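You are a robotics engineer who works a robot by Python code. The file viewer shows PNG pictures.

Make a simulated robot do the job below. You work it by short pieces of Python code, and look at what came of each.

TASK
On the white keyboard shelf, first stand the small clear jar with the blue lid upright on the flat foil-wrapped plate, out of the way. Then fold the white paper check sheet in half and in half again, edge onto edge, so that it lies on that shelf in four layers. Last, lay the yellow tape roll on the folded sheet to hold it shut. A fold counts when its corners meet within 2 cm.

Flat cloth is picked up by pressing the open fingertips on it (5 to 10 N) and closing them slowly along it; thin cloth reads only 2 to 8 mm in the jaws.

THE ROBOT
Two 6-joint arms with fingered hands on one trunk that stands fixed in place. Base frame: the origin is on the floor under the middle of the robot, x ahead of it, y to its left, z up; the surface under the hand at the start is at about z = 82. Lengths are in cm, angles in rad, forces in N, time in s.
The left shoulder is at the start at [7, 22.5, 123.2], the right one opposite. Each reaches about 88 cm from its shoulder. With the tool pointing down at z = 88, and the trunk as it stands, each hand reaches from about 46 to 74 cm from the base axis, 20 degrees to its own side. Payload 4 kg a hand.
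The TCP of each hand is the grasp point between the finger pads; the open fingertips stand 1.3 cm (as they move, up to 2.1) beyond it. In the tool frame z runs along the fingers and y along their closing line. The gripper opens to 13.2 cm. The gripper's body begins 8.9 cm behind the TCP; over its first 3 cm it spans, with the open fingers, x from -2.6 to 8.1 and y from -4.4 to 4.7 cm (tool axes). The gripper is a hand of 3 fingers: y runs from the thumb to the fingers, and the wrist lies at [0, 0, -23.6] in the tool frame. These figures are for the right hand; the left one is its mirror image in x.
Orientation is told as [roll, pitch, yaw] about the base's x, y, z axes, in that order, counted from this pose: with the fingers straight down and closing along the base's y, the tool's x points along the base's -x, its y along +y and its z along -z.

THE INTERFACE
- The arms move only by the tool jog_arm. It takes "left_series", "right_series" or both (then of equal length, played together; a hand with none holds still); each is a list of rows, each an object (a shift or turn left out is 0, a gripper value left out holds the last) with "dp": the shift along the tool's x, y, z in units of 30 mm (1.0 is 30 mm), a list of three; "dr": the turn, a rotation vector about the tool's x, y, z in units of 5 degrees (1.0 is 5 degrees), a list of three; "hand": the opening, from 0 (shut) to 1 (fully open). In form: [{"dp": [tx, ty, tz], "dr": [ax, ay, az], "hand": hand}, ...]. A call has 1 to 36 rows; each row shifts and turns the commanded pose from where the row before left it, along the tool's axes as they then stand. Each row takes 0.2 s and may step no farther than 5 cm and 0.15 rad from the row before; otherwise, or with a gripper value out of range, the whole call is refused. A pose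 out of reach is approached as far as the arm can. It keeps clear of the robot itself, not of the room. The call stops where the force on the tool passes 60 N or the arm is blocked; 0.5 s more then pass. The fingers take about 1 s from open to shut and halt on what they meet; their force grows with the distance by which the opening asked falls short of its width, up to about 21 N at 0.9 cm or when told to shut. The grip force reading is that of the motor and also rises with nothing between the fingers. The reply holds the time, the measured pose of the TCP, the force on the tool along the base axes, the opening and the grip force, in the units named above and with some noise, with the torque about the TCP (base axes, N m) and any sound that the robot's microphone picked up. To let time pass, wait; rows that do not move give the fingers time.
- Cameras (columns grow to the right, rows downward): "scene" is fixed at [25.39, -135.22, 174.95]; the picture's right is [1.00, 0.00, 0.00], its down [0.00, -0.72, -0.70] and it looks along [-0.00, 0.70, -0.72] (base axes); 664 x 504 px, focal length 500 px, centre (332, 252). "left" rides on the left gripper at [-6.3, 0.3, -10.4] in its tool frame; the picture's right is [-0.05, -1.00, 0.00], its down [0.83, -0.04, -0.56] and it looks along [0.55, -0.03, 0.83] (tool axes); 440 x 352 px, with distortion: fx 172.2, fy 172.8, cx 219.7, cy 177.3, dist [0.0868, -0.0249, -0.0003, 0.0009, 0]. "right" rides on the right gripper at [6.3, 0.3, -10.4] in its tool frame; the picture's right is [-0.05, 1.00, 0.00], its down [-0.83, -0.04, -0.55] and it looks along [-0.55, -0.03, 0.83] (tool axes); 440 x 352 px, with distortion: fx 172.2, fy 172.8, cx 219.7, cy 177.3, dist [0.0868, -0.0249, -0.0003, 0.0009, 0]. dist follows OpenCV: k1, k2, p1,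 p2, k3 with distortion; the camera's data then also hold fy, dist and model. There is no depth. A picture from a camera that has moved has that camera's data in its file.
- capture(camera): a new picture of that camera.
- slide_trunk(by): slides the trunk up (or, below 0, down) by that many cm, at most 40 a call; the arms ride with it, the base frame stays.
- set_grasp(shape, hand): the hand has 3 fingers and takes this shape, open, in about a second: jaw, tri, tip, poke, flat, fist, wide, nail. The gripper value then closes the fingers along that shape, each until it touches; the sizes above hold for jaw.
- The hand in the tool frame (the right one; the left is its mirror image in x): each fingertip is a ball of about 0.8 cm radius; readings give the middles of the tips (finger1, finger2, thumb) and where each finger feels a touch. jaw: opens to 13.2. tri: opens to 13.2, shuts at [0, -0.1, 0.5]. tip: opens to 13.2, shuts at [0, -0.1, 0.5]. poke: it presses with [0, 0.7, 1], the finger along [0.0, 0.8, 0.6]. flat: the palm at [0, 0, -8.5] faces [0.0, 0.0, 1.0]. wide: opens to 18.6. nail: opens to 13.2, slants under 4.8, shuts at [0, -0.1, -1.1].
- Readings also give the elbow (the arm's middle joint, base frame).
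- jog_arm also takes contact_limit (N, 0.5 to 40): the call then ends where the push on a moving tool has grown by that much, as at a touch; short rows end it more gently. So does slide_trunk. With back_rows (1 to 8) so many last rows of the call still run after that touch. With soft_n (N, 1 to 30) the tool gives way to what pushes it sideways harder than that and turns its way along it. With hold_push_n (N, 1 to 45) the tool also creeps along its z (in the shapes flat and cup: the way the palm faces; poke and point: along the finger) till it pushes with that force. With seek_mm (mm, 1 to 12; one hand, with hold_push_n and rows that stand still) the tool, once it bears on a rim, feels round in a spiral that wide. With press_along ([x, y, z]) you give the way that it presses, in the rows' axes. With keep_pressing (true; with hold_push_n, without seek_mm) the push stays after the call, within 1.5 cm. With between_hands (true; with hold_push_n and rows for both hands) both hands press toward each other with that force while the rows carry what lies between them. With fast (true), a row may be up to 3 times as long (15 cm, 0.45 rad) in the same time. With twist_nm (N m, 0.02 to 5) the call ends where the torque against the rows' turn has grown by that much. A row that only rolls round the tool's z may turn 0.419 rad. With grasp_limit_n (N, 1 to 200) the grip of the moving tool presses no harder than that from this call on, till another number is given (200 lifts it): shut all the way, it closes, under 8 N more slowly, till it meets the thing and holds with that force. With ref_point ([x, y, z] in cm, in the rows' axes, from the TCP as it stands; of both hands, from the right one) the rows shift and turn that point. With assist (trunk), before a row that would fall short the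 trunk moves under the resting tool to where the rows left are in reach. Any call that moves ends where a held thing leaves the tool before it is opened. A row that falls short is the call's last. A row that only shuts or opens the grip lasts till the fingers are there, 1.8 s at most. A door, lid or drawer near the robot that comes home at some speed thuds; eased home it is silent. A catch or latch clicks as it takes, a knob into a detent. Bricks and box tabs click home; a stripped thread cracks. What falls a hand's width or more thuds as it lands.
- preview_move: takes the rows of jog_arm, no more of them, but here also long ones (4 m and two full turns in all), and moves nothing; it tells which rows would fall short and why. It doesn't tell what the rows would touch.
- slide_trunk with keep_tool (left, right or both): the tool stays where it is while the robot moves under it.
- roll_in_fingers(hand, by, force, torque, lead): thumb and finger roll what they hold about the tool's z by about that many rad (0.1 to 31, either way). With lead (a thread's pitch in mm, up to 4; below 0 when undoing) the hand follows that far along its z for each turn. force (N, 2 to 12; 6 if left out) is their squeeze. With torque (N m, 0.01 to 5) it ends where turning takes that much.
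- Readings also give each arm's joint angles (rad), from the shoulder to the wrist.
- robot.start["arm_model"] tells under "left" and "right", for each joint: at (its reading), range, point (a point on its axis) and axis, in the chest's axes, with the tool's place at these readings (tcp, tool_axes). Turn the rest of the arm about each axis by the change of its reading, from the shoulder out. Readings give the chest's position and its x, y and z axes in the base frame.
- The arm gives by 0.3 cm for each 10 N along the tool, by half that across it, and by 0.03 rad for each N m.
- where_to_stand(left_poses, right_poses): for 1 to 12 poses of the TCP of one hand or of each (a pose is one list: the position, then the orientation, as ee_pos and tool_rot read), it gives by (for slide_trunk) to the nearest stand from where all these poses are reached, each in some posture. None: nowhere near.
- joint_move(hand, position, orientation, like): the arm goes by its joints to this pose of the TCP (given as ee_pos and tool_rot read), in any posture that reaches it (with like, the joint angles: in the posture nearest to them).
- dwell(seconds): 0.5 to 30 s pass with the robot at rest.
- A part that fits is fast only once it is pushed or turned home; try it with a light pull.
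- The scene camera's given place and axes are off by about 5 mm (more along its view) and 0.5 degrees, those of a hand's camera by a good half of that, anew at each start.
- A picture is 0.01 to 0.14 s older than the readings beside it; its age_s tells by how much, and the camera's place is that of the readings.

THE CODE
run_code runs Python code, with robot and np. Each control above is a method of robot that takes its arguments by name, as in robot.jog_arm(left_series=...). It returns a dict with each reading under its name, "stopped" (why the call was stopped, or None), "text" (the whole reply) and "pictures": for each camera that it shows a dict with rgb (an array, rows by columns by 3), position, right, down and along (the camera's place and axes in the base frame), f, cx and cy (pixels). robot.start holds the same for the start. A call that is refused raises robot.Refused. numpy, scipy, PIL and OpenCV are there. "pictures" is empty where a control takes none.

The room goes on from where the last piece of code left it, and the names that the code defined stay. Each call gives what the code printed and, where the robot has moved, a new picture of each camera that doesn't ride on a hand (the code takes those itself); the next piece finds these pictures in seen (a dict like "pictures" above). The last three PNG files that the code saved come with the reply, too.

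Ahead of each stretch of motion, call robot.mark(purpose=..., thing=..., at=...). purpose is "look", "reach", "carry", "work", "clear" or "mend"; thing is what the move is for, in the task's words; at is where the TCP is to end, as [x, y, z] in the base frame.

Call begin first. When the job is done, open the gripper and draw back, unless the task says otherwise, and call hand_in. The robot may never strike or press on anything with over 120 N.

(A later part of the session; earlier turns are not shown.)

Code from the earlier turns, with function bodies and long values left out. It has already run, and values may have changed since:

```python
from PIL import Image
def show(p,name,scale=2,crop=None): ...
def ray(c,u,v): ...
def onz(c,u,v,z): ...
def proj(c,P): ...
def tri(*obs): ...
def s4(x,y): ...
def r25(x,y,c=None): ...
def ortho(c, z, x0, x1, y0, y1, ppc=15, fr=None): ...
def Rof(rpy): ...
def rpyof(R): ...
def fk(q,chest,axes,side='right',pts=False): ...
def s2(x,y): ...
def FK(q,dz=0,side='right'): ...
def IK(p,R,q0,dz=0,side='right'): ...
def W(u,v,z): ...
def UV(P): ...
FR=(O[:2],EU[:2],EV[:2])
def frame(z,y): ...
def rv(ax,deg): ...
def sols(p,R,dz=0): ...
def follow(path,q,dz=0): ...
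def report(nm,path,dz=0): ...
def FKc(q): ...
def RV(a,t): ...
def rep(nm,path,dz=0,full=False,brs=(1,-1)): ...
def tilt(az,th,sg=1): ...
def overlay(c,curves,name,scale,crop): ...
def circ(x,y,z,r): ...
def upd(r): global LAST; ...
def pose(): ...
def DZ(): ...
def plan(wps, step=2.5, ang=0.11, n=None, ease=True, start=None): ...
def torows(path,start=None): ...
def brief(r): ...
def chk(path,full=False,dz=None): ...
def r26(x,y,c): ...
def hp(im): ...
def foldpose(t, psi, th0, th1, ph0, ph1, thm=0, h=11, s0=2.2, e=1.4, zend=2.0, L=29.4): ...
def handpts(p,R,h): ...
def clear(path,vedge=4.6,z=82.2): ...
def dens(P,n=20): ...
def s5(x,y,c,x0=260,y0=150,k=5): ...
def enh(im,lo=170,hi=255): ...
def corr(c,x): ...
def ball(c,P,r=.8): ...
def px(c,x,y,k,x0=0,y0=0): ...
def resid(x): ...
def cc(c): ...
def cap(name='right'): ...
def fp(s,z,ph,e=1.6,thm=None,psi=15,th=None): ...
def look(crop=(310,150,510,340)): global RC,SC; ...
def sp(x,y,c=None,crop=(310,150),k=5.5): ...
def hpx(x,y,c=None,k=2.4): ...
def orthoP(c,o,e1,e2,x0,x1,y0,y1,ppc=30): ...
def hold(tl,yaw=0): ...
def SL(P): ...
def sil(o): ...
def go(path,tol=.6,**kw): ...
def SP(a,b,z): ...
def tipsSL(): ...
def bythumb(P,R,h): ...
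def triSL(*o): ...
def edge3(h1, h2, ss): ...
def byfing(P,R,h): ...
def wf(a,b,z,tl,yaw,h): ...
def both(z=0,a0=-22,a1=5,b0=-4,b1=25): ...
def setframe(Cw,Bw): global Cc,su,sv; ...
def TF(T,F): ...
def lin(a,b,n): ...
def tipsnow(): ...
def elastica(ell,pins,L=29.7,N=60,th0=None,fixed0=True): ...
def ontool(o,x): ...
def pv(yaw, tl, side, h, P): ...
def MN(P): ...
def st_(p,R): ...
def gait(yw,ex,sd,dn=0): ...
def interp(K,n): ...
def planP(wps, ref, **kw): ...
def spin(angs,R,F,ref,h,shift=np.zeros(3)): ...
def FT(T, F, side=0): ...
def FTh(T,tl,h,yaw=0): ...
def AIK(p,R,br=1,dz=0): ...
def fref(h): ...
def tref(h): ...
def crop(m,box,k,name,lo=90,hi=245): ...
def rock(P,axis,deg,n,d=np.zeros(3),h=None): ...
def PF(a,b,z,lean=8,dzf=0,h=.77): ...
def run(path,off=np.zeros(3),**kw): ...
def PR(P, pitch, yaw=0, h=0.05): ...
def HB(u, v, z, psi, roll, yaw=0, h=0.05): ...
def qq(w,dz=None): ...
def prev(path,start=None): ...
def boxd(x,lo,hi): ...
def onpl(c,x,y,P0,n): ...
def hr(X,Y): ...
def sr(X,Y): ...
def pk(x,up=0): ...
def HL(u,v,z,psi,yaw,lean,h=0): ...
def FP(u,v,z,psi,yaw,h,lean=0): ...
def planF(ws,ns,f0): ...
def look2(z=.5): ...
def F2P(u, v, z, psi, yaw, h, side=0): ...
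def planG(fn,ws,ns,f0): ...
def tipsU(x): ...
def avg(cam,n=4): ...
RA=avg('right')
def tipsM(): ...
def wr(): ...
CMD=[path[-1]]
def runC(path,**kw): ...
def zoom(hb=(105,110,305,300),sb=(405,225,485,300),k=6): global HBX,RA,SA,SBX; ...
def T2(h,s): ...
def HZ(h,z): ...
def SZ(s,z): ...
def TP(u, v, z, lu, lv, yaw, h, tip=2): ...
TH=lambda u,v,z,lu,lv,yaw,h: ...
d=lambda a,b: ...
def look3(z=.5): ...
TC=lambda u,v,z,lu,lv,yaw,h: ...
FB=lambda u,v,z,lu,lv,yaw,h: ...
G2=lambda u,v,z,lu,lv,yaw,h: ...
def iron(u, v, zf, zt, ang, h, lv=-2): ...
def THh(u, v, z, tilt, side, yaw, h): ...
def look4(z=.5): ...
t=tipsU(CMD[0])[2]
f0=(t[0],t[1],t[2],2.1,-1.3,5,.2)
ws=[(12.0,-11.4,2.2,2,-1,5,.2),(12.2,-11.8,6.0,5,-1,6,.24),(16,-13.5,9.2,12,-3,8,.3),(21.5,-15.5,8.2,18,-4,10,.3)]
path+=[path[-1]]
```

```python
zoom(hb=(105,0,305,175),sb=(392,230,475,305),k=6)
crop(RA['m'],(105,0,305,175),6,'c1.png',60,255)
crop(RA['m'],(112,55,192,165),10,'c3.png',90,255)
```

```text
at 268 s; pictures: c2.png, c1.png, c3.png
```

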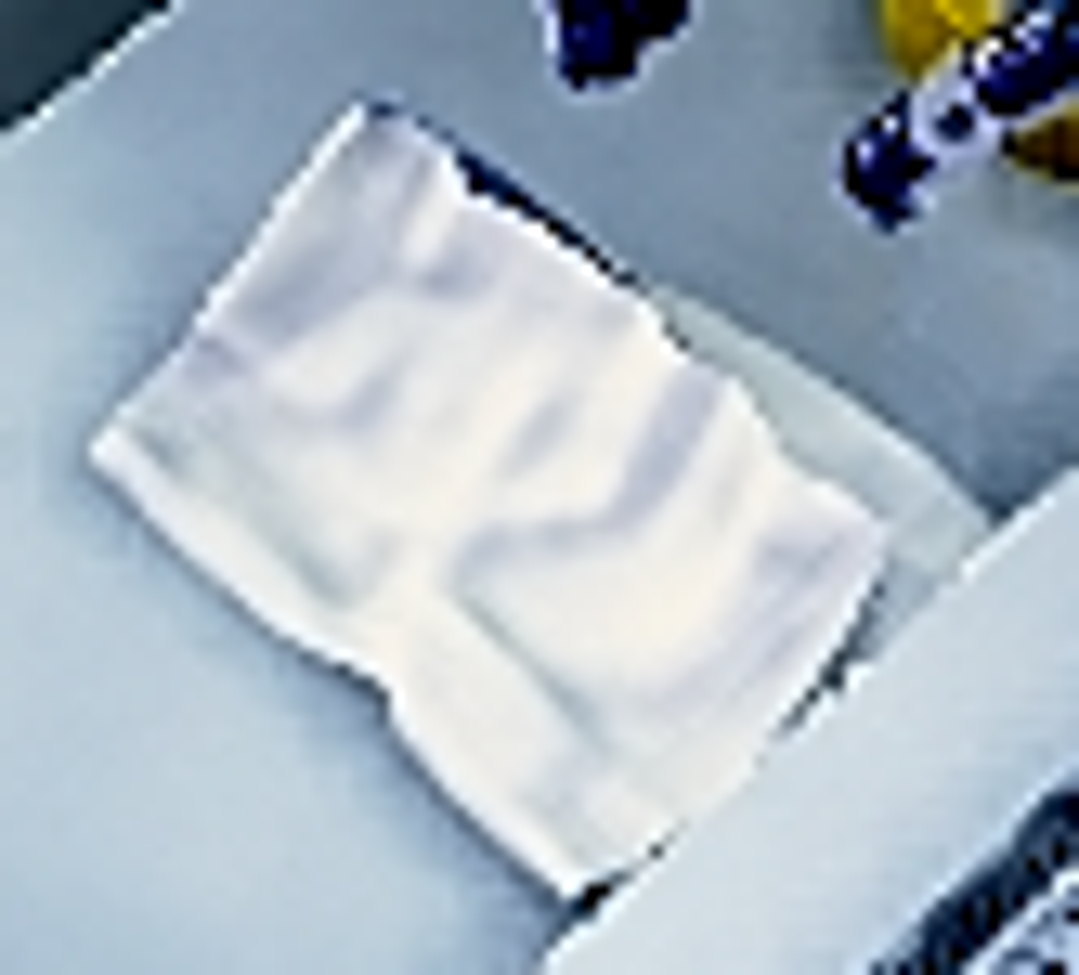

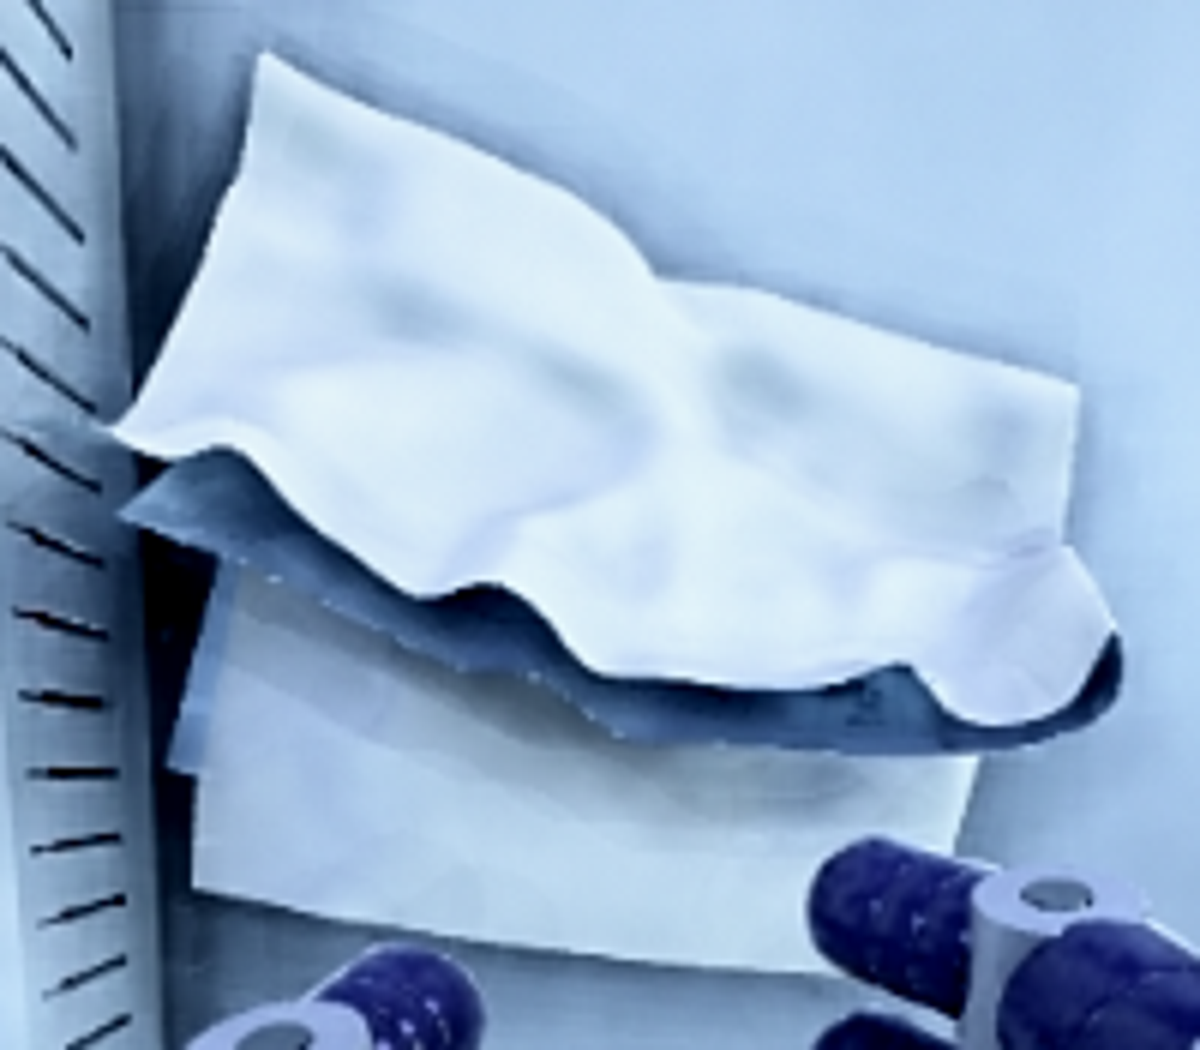

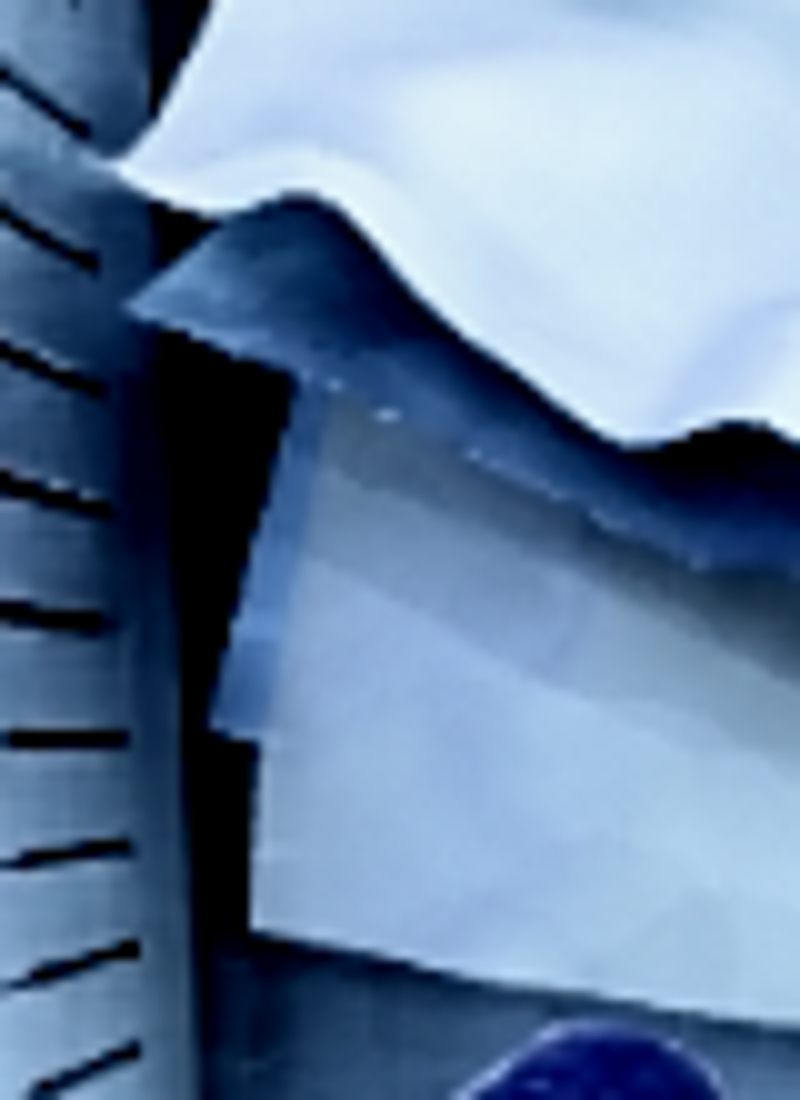

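```python
for n,h,s in [('kink',(265,50),(575,895)),('A',(103,430),(885,528)),('Ap',(117,517),(885,560)),('rimfold',(1078,388),(92,455)),('flaprim',(1118,635),(365,102)),('notch',(657,277),(385,690)),('faredge',(330,918),(975,505)),('faredge',(500,945),(870,420)),('faredge',(700,968),(750,345))]:
    print(n,T2(h,s))
for h in [(167,768),(192,888),(197,775),(217,555),(240,565),(117,517),(103,430),(500,945),(800,972),(975,760),(945,850),(160,900),(135,400)]:
    print(h,[HZ(h,z).tolist() for z in (0,.5,1,1.5,4,5)])
print(UV(RA['position'])-[0,0,82.15])
```

```text
kink (array([  8.7, -19. ,   0.7]), 0.14)
A (array([ 15.1, -19.7,   6.2]), 0.16)
Ap (array([ 15.7, -19.8,   5. ]), 0.08)
rimfold (array([11. , -5.6,  0.5]), 0.05)
flaprim (array([15.9, -7.4,  7.8]), 0.12)
notch (array([ 10.4, -13.1,   0.3]), 0.05)
faredge (array([ 21.5, -18.4,   0.9]), 0.25)
faredge (array([ 21.8, -15.5,   0.9]), 0.48)
faredge (array([ 22. , -12. ,   0.6]), 0.95)
(167, 768) [[19.0, -21.2], [19.0, -21.0], [19.0, -20.8], [18.9, -20.7], [18.8, -19.8], [18.8, -19.5]]
(192, 888) [[21.1, -20.8], [21.1, -20.7], [21.0, -20.5], [20.9, -20.3], [20.5, -19.5], [20.4, -19.2]]
(197, 775) [[19.1, -20.7], [19.0, -20.5], [19.0, -20.4], [19.0, -20.2], [18.9, -19.4], [18.8, -19.1]]
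(217, 555) [[15.4, -20.2], [15.5, -20.1], [15.5, -19.9], [15.6, -19.8], [15.9, -19.0], [16.0, -18.7]]
(240, 565) [[15.5, -19.9], [15.6, -19.7], [15.6, -19.6], [15.7, -19.4], [16.0, -18.7], [16.1, -18.4]]
(117, 517) [[15.1, -21.8], [15.1, -21.6], [15.2, -21.4], [15.3, -21.2], [15.6, -20.3], [15.7, -19.9]]
(103, 430) [[13.8, -21.9], [13.9, -21.7], [14.0, -21.5], [14.1, -21.3], [14.6, -20.4], [14.8, -20.0]]
(500, 945) [[21.7, -15.1], [21.6, -15.1], [21.5, -15.1], [21.4, -15.0], [20.9, -14.9], [20.8, -14.8]]
(800, 972) [[21.7, -8.9], [21.6, -9.1], [21.5, -9.2], [21.4, -9.3], [20.9, -9.9], [20.8, -10.1]]
(975, 760) [[17.2, -6.0], [17.2, -6.2], [17.2, -6.4], [17.2, -6.6], [17.3, -7.6], [17.3, -7.9]]
(945, 850) [[18.9, -6.3], [18.9, -6.5], [18.9, -6.7], [18.9, -6.9], [18.7, -7.8], [18.7, -8.1]]
(160, 900) [[21.4, -21.4], [21.3, -21.2], [21.3, -21.0], [21.2, -20.9], [20.8, -20.0], [20.6, -19.6]]
(135, 400) [[13.3, -21.4], [13.4, -21.2], [13.5, -21.0], [13.6, -20.9], [14.2, -20.0], [14.4, -19.6]]
[ 17.92 -13.95  20.91]
at 268 s; pictures: none, as the robot has not moved
```

```python
def wallgap(x):
    P=handpts(*x);m=P[:,2]-P[:,3]<87.4;return round(float((P[m,1]-P[m,3]).min()+21),2) if m.any() else 9
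f0=(21.5,-15.5,8.2,18,-4,10,.3)
ws=[(22.3,-15.9,5.2,21,-5,24,.18),(21.1,-16.2,2.2,22,-5,33,.1),(20.55,-16.2,1.1,22,-5,33,.1),(20.5,-16.2,.62,22,-5,33,.1)]
path=planG(TH,ws,[4,4,3,2],f0);path+=[path[-1]]*2
for x in path[1::2]: print(tipsU(x),wallgap(x))
chk(path)
x=TH(20,-17.6,.6,22,-5,36,.1);print(wallgap(x));chk([x])
robot.mark(purpose='mend',thing='white paper check sheet',at=path[-1][0].round(1).tolist())
r=runC(path,grasp_limit_n=2)
look4(.3)
```

```text
[[19.7, -11.5, 7.8], [21.9, -10.8, 7.1], [22.1, -15.7, 6.7], [22.7, -9.3, 11.3]] 9
[[19.7, -12.7, 6.4], [21.8, -11.7, 5.7], [22.3, -15.9, 5.2], [22.5, -10.1, 10.0]] 4.4
[[19.3, -13.8, 4.7], [21.2, -12.5, 4.0], [21.8, -16.1, 3.6], [21.7, -11.0, 8.4]] 2.86
[[18.6, -14.4, 3.3], [20.5, -13.0, 2.6], [21.1, -16.2, 2.2], [20.9, -11.4, 7.1]] 1.54
[[18.2, -14.4, 2.5], [20.1, -13.0, 1.8], [20.7, -16.2, 1.4], [20.5, -11.4, 6.3]] 1.54
[[18.0, -14.4, 1.9], [19.9, -13.0, 1.3], [20.5, -16.2, 0.8], [20.3, -11.4, 5.7]] 1.54
[[18.0, -14.4, 1.7], [19.9, -13.0, 1.0], [20.5, -16.2, 0.6], [20.3, -11.4, 5.5]] 1.54
rows 15 margin 0.18@12 top elbow uvz [ 16.43   7.6  131.48] end q [1.78 0.44 0.9  2.69 1.12 0.05]
0.2
rows 1 margin 0.15@0 top elbow uvz [ 18.08   6.49 122.62] end q [ 1.73  0.44  0.8   2.72  1.17 -0.05]
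t 271.5 stop None p [ 54.95 -50.42  83.79] uvz [ 19.68 -15.04  83.79] rot [0.285, 0.274, 1.401] F [-0.3, 1.5, 4.8] w 1.36 gf 0.1 q [1.789, 0.438, 0.0, 0.904, 2.681, 1.121, 0.049] chest z 121.61
[[17.8, -14.45, 1.87], [19.74, -13.1, 1.26], [20.3, -16.19, 0.93]] ('F uvz', array([0.8, 1.3, 4.8]), 'M uvz', array([ 0.02,  0.01, -0.04]))
at 271 s; pictures: scene, r1.png, s.png, o1.png
```

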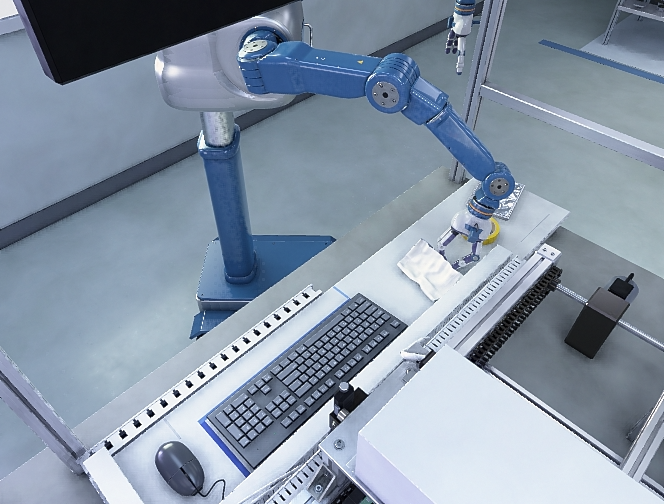

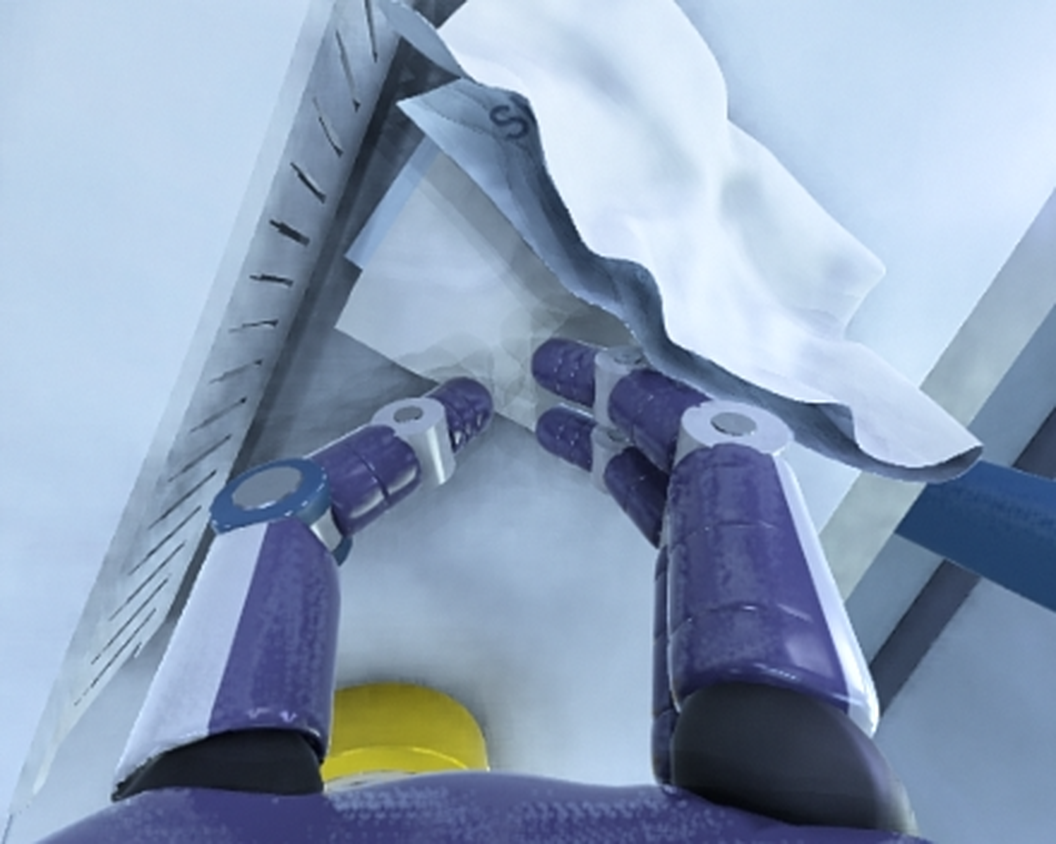

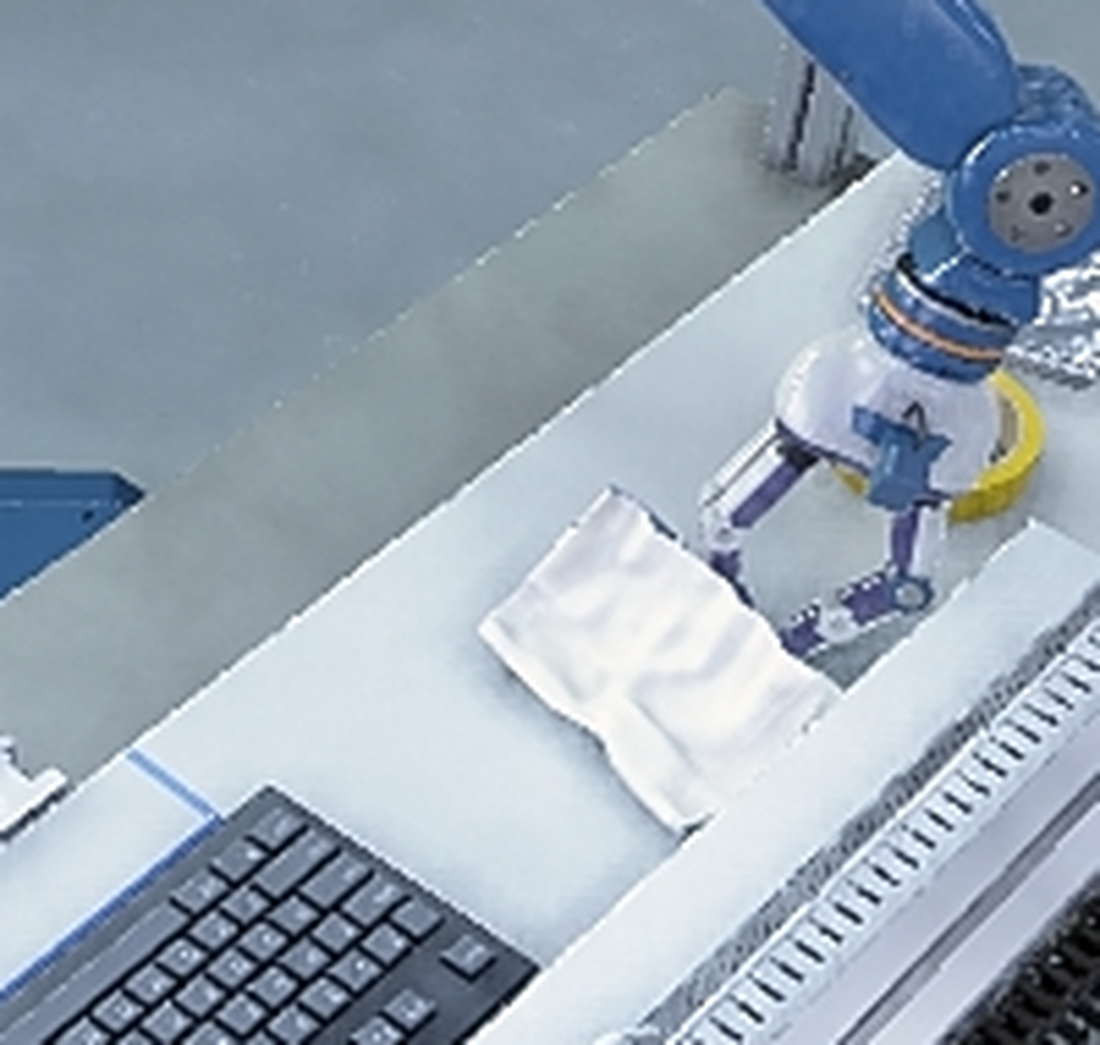

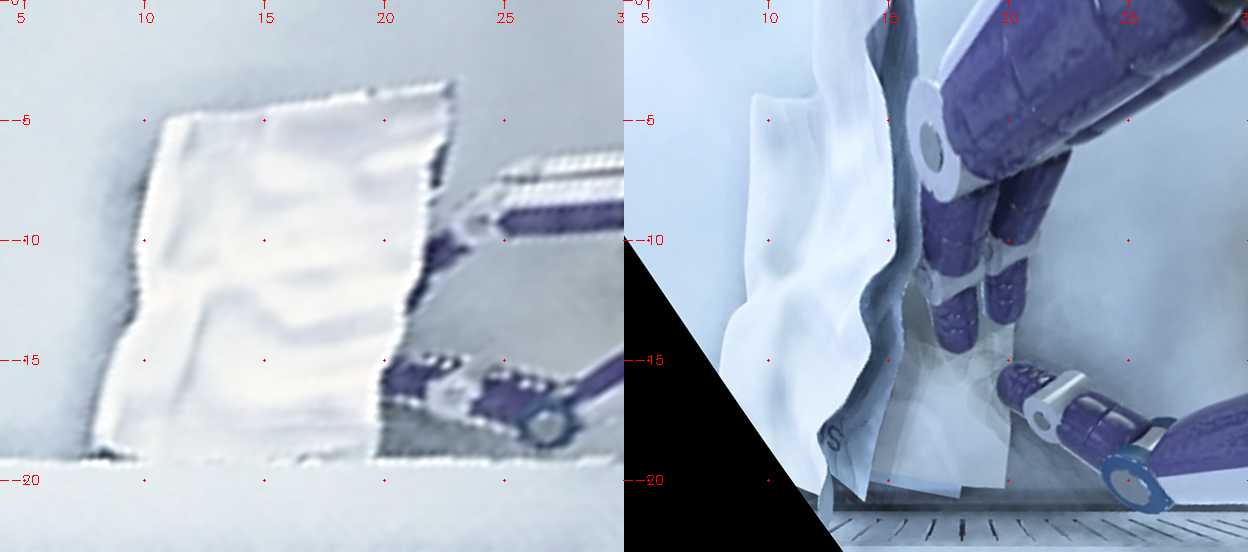

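```python
f0=(20.5,-16.2,.62,22,-5,33,.1)
ws=[(20.55,-16.2,1.7,28,-3,28,.1),(19.6,-16.2,1.9,33,-2,24,.1),(19.4,-16.2,1.2,33,-2,24,.1),(19.4,-16.2,.62,33,-2,24,.1)]
path=planG(TH,ws,[3,3,2,2],f0);path+=[path[-1]]*2
for x in path[1::2]: print(tipsU(x),wallgap(x))
chk(path)
x=TH(19,-17.5,.6,33,-2,26,.1);print(wallgap(x));chk([x])
r=runC(path,grasp_limit_n=1)
look4(.3)
```

```text
[[18.2, -14.2, 2.6], [20.2, -13.0, 1.8], [20.5, -16.2, 1.5], [21.0, -11.2, 6.1]] 1.55
[[18.2, -14.0, 3.0], [20.1, -12.9, 2.0], [20.3, -16.2, 1.8], [21.3, -11.0, 6.2]] 1.55
[[17.6, -13.9, 3.2], [19.5, -12.9, 2.0], [19.6, -16.2, 1.9], [20.9, -10.9, 6.0]] 1.55
[[17.4, -13.9, 2.5], [19.3, -12.9, 1.3], [19.4, -16.2, 1.2], [20.7, -10.9, 5.3]] 1.55
[[17.4, -13.9, 1.9], [19.3, -12.9, 0.7], [19.4, -16.2, 0.6], [20.7, -10.9, 4.8]] 1.55
[[17.4, -13.9, 1.9], [19.3, -12.9, 0.7], [19.4, -16.2, 0.6], [20.7, -10.9, 4.8]] 1.55
rows 12 margin 0.21@0 top elbow uvz [ 18.8    6.87 124.28] end q [1.71 0.36 0.84 2.56 1.21 0.33]
0.28
rows 1 margin 0.29@0 top elbow uvz [ 20.3    7.37 120.73] end q [1.66 0.37 0.74 2.58 1.25 0.25]
t 274.4 stop None p [ 54.37 -50.75  83.71] uvz [ 19.04 -14.86  83.71] rot [0.289, 0.511, 1.28] F [-0.2, -0.8, 7.7] w 1.37 gf 0.2 q [1.716, 0.361, 0.0, 0.843, 2.548, 1.213, 0.332] chest z 121.62
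[[17.32, -14.01, 2.07], [19.23, -13.0, 0.92], [19.32, -16.04, 0.91]] ('F uvz', array([-0.7, -0.4,  7.7]), 'M uvz', array([-0.11,  0.02,  0.04]))
at 274 s; pictures: scene, r1.png, s.png, o1.png
```

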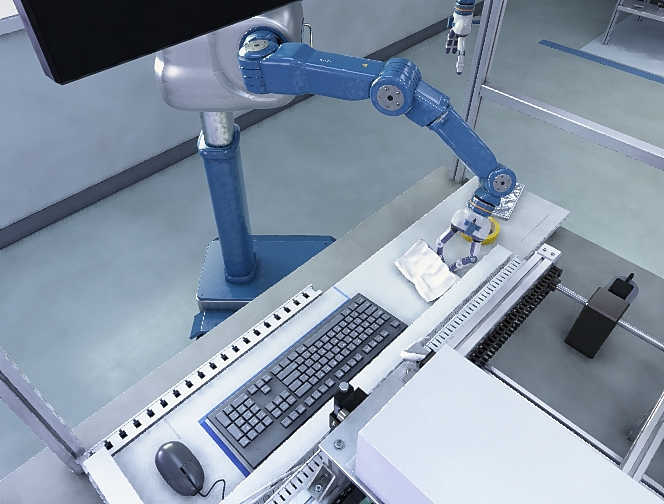

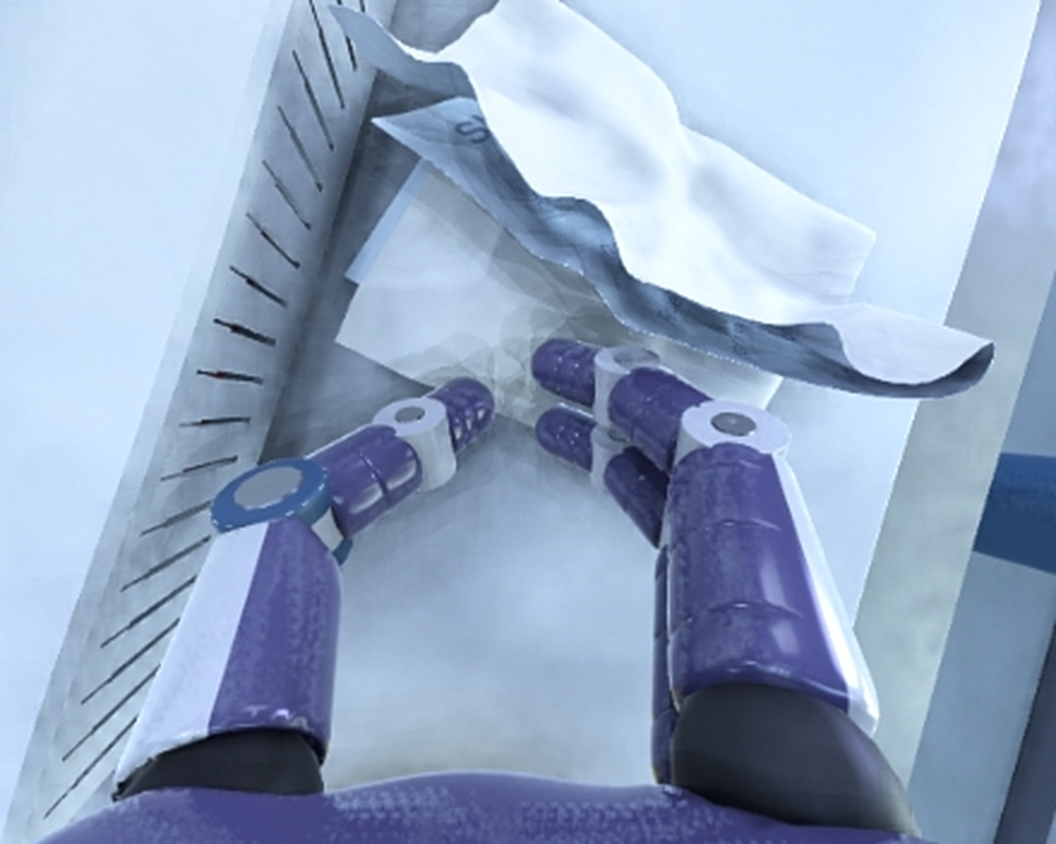

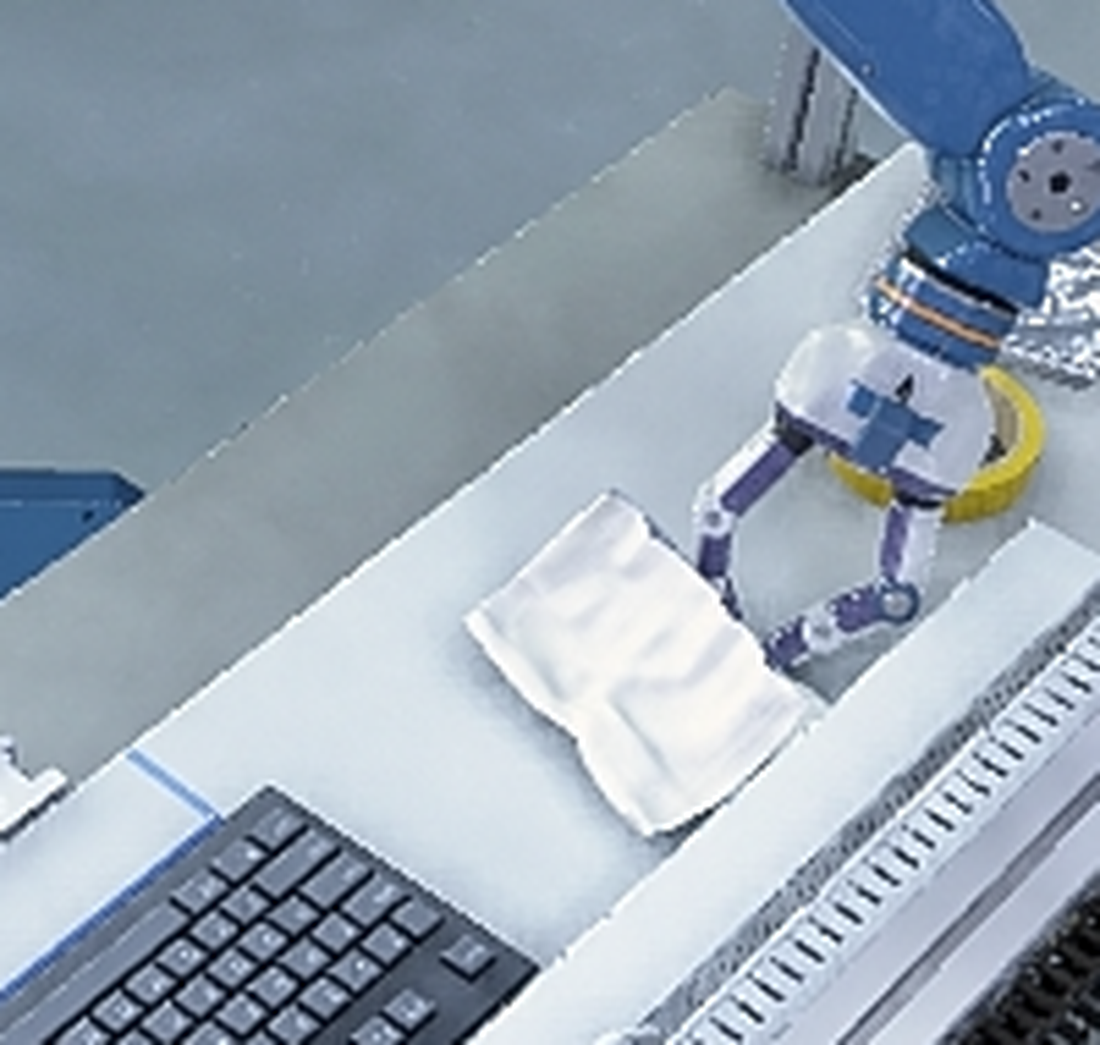

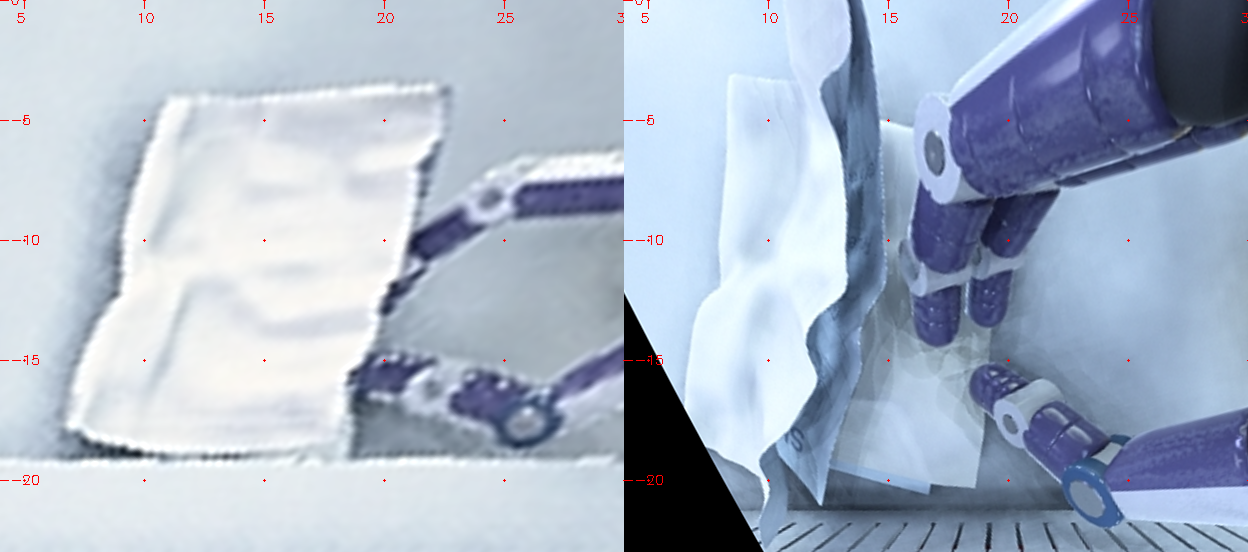

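```python
f0=(19.4,-16.2,.62,33,-2,24,.1)
ws=[(20.0,-16.2,1.8,33,-4,24,.1),(19.9,-16.2,3.3,33,-5,22,.1),(18.3,-16.2,3.5,33,-6,20,.1),(18.2,-16.2,2.0,33,-7,20,.1),(18.2,-16.2,.66,33,-7,20,.1)]
path=planG(TH,ws,[2,2,3,3,4],f0);path+=[path[-1]]*2
for x in path[1::2]: print(tipsU(x),wallgap(x))
chk(path)
x=TH(18,-17.4,.6,33,-7,30,.1);print(wallgap(x));chk([x])
r=runC(path,grasp_limit_n=1)
look4(.3)
```

```text
[[18.0, -14.0, 3.1], [19.9, -12.9, 2.0], [20.0, -16.2, 1.8], [21.4, -11.1, 6.1]] 1.44
[[18.0, -13.9, 4.6], [19.9, -12.9, 3.5], [19.9, -16.2, 3.3], [21.5, -11.1, 7.6]] 1.35
[[16.9, -13.8, 4.8], [18.8, -12.9, 3.7], [18.7, -16.2, 3.5], [20.5, -11.2, 7.7]] 1.29
[[16.4, -13.8, 4.6], [18.4, -12.9, 3.4], [18.2, -16.2, 3.2], [20.0, -11.2, 7.5]] 1.24
[[16.4, -13.8, 3.4], [18.3, -12.9, 2.2], [18.2, -16.2, 2.0], [20.0, -11.3, 6.4]] 1.21
[[16.4, -13.8, 2.6], [18.3, -12.9, 1.5], [18.2, -16.2, 1.2], [20.0, -11.3, 5.6]] 1.21
[[16.4, -13.8, 2.0], [18.3, -12.9, 0.9], [18.2, -16.2, 0.7], [20.0, -11.3, 5.0]] 1.21
[[16.4, -13.8, 2.0], [18.3, -12.9, 0.9], [18.2, -16.2, 0.7], [20.0, -11.3, 5.0]] 1.21
rows 16 margin 0.23@13 top elbow uvz [ 19.59   7.12 123.46] end q [1.65 0.38 0.7  2.63 1.32 0.29]
0.19
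rows 1 margin 0.20@0 top elbow uvz [ 19.6    7.25 118.12] end q [1.58 0.39 0.56 2.66 1.38 0.06]
t 278.1 stop None p [ 53.52 -51.64  83.88] uvz [ 17.8  -14.89  83.88] rot [0.346, 0.496, 1.223] F [-0.4, 0.7, 5.7] w 1.27 gf 0.0 q [1.639, 0.384, 0.0, 0.684, 2.632, 1.337, 0.278] chest z 121.61
[[16.17, -13.93, 2.3], [18.15, -13.02, 1.19], [17.96, -16.11, 0.95]] ('F uvz', array([0.2, 0.8, 5.7]), 'M uvz', array([-0.04, -0.04, -0.04]))
at 278 s; pictures: scene, r1.png, s.png, o1.png
```

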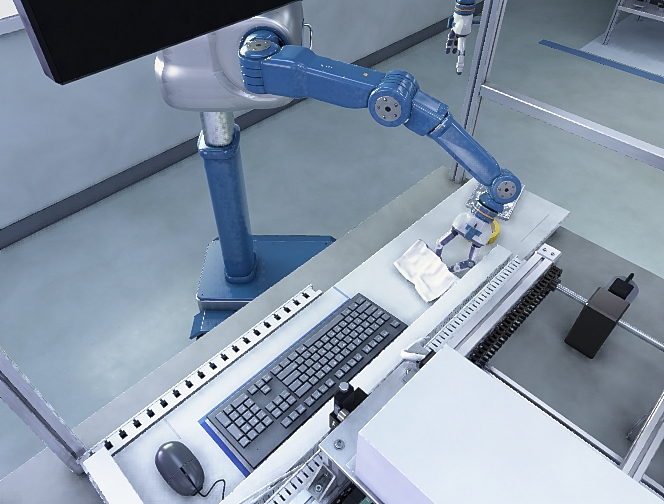

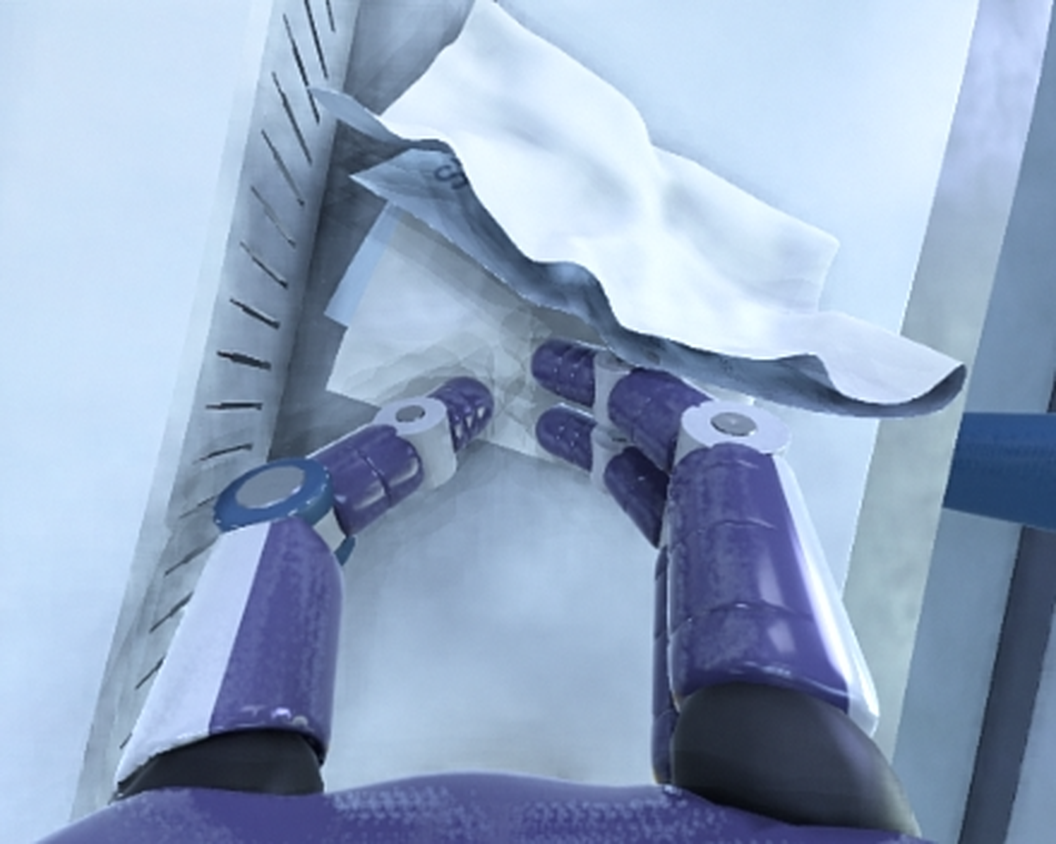

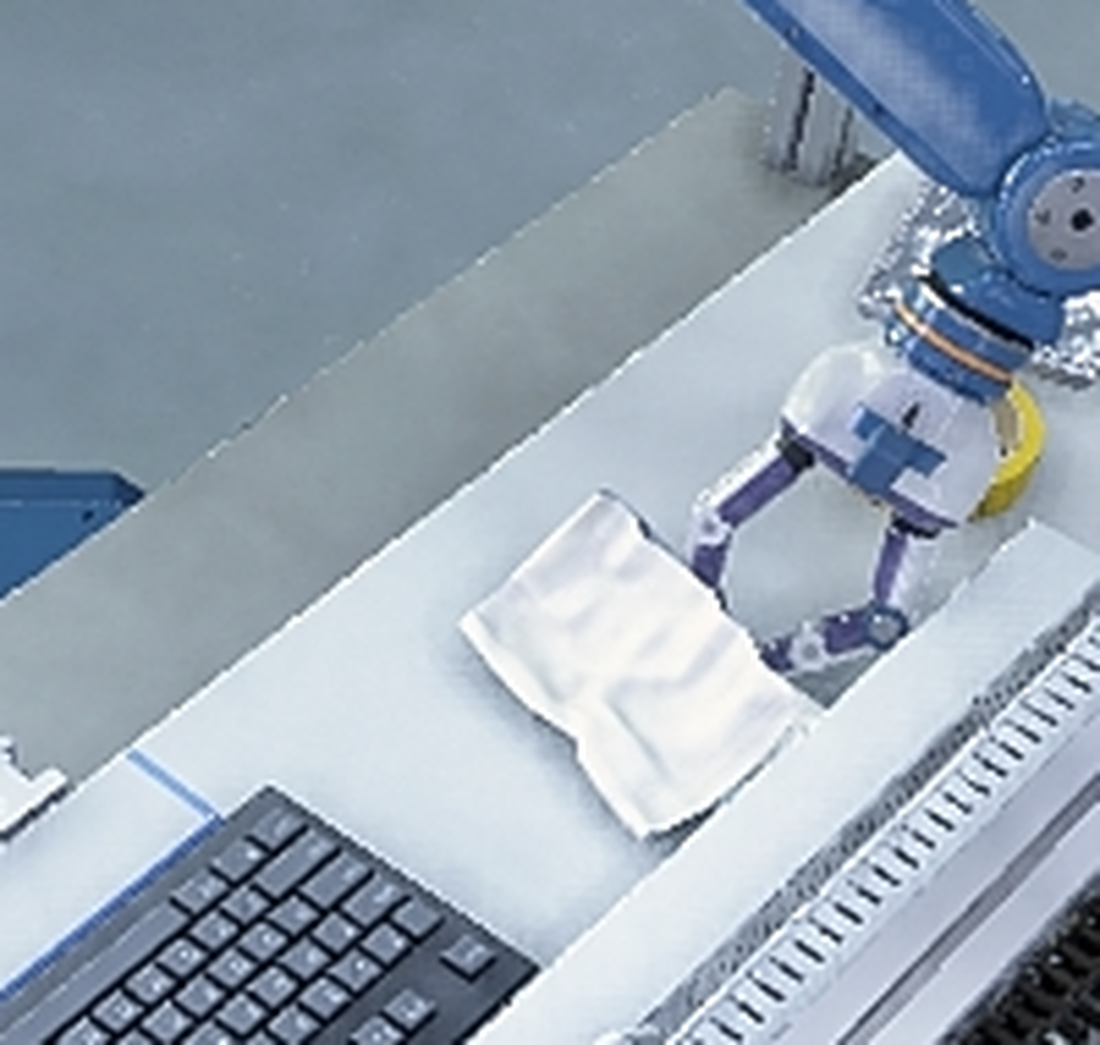

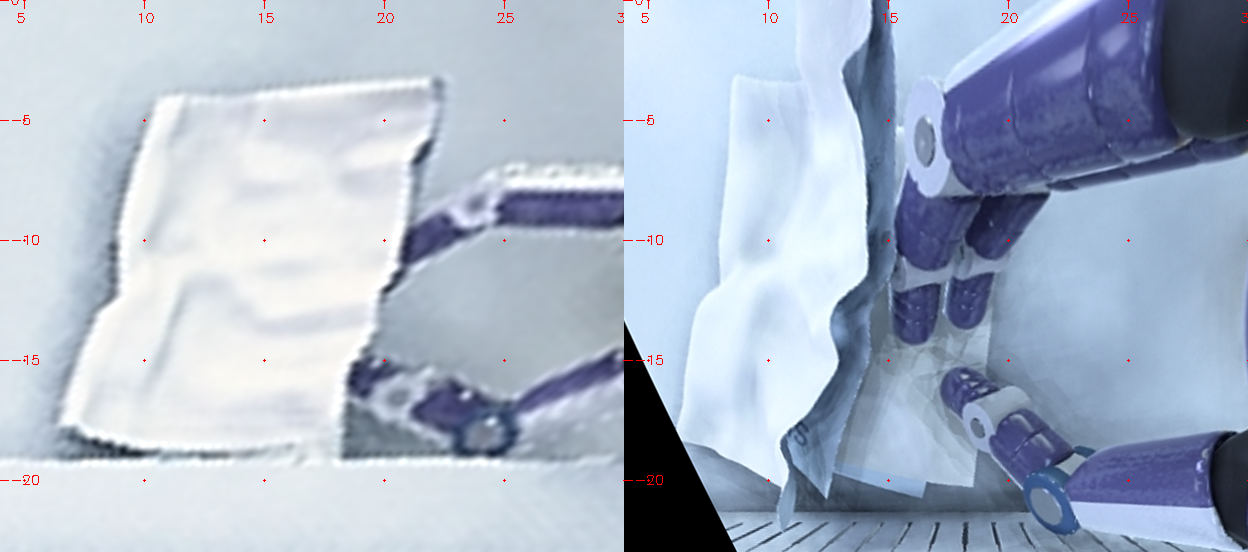

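```python
f0=(18.2,-16.2,.66,33,-7,20,.1)
ws=[(18.4,-16.8,.66,32,-4,27,.14),(18.4,-17.7,.66,31,-1,33,.2)]
path=planG(TH,ws,[3,4],f0);path+=[path[-1]]*2
for x in path[::2]: print(tipsU(x),wallgap(x))
chk(path)
r=runC(path,grasp_limit_n=1)
look4(.3)
```

```text
[[16.3, -14.0, 2.1], [18.2, -13.0, 1.0], [18.3, -16.4, 0.7], [19.8, -11.3, 5.1]] 1.15
[[16.1, -14.2, 2.2], [18.0, -13.1, 1.1], [18.4, -16.8, 0.7], [19.3, -11.4, 5.3]] 0.99
[[15.8, -14.5, 2.3], [17.6, -13.2, 1.2], [18.4, -17.2, 0.7], [18.8, -11.6, 5.4]] 0.78
[[15.4, -14.7, 2.4], [17.2, -13.4, 1.3], [18.4, -17.7, 0.7], [18.4, -11.7, 5.5]] 0.52
[[15.4, -14.7, 2.4], [17.2, -13.4, 1.3], [18.4, -17.7, 0.7], [18.4, -11.7, 5.5]] 0.52
rows 9 margin 0.25@0 top elbow uvz [ 19.13   6.92 123.27] end q [1.75 0.41 0.89 2.53 1.15 0.16]
t 280.4 stop None p [ 54.71 -52.9   84.27] uvz [ 17.76 -16.62  84.27] rot [0.306, 0.454, 1.455] F [-17.2, 16.3, -0.6] w 1.62 gf 0.7 q [1.758, 0.405, 0.0, 0.887, 2.501, 1.134, 0.159] chest z 121.5
[[15.81, -15.82, 2.72], [17.52, -14.55, 1.65], [18.21, -17.68, 1.41]] ('F uvz', array([-0.6, 23.7, -0.6]), 'M uvz', array([-0.24,  0.24,  0.96]))
at 280 s; pictures: scene, r1.png, s.png, o1.png
```

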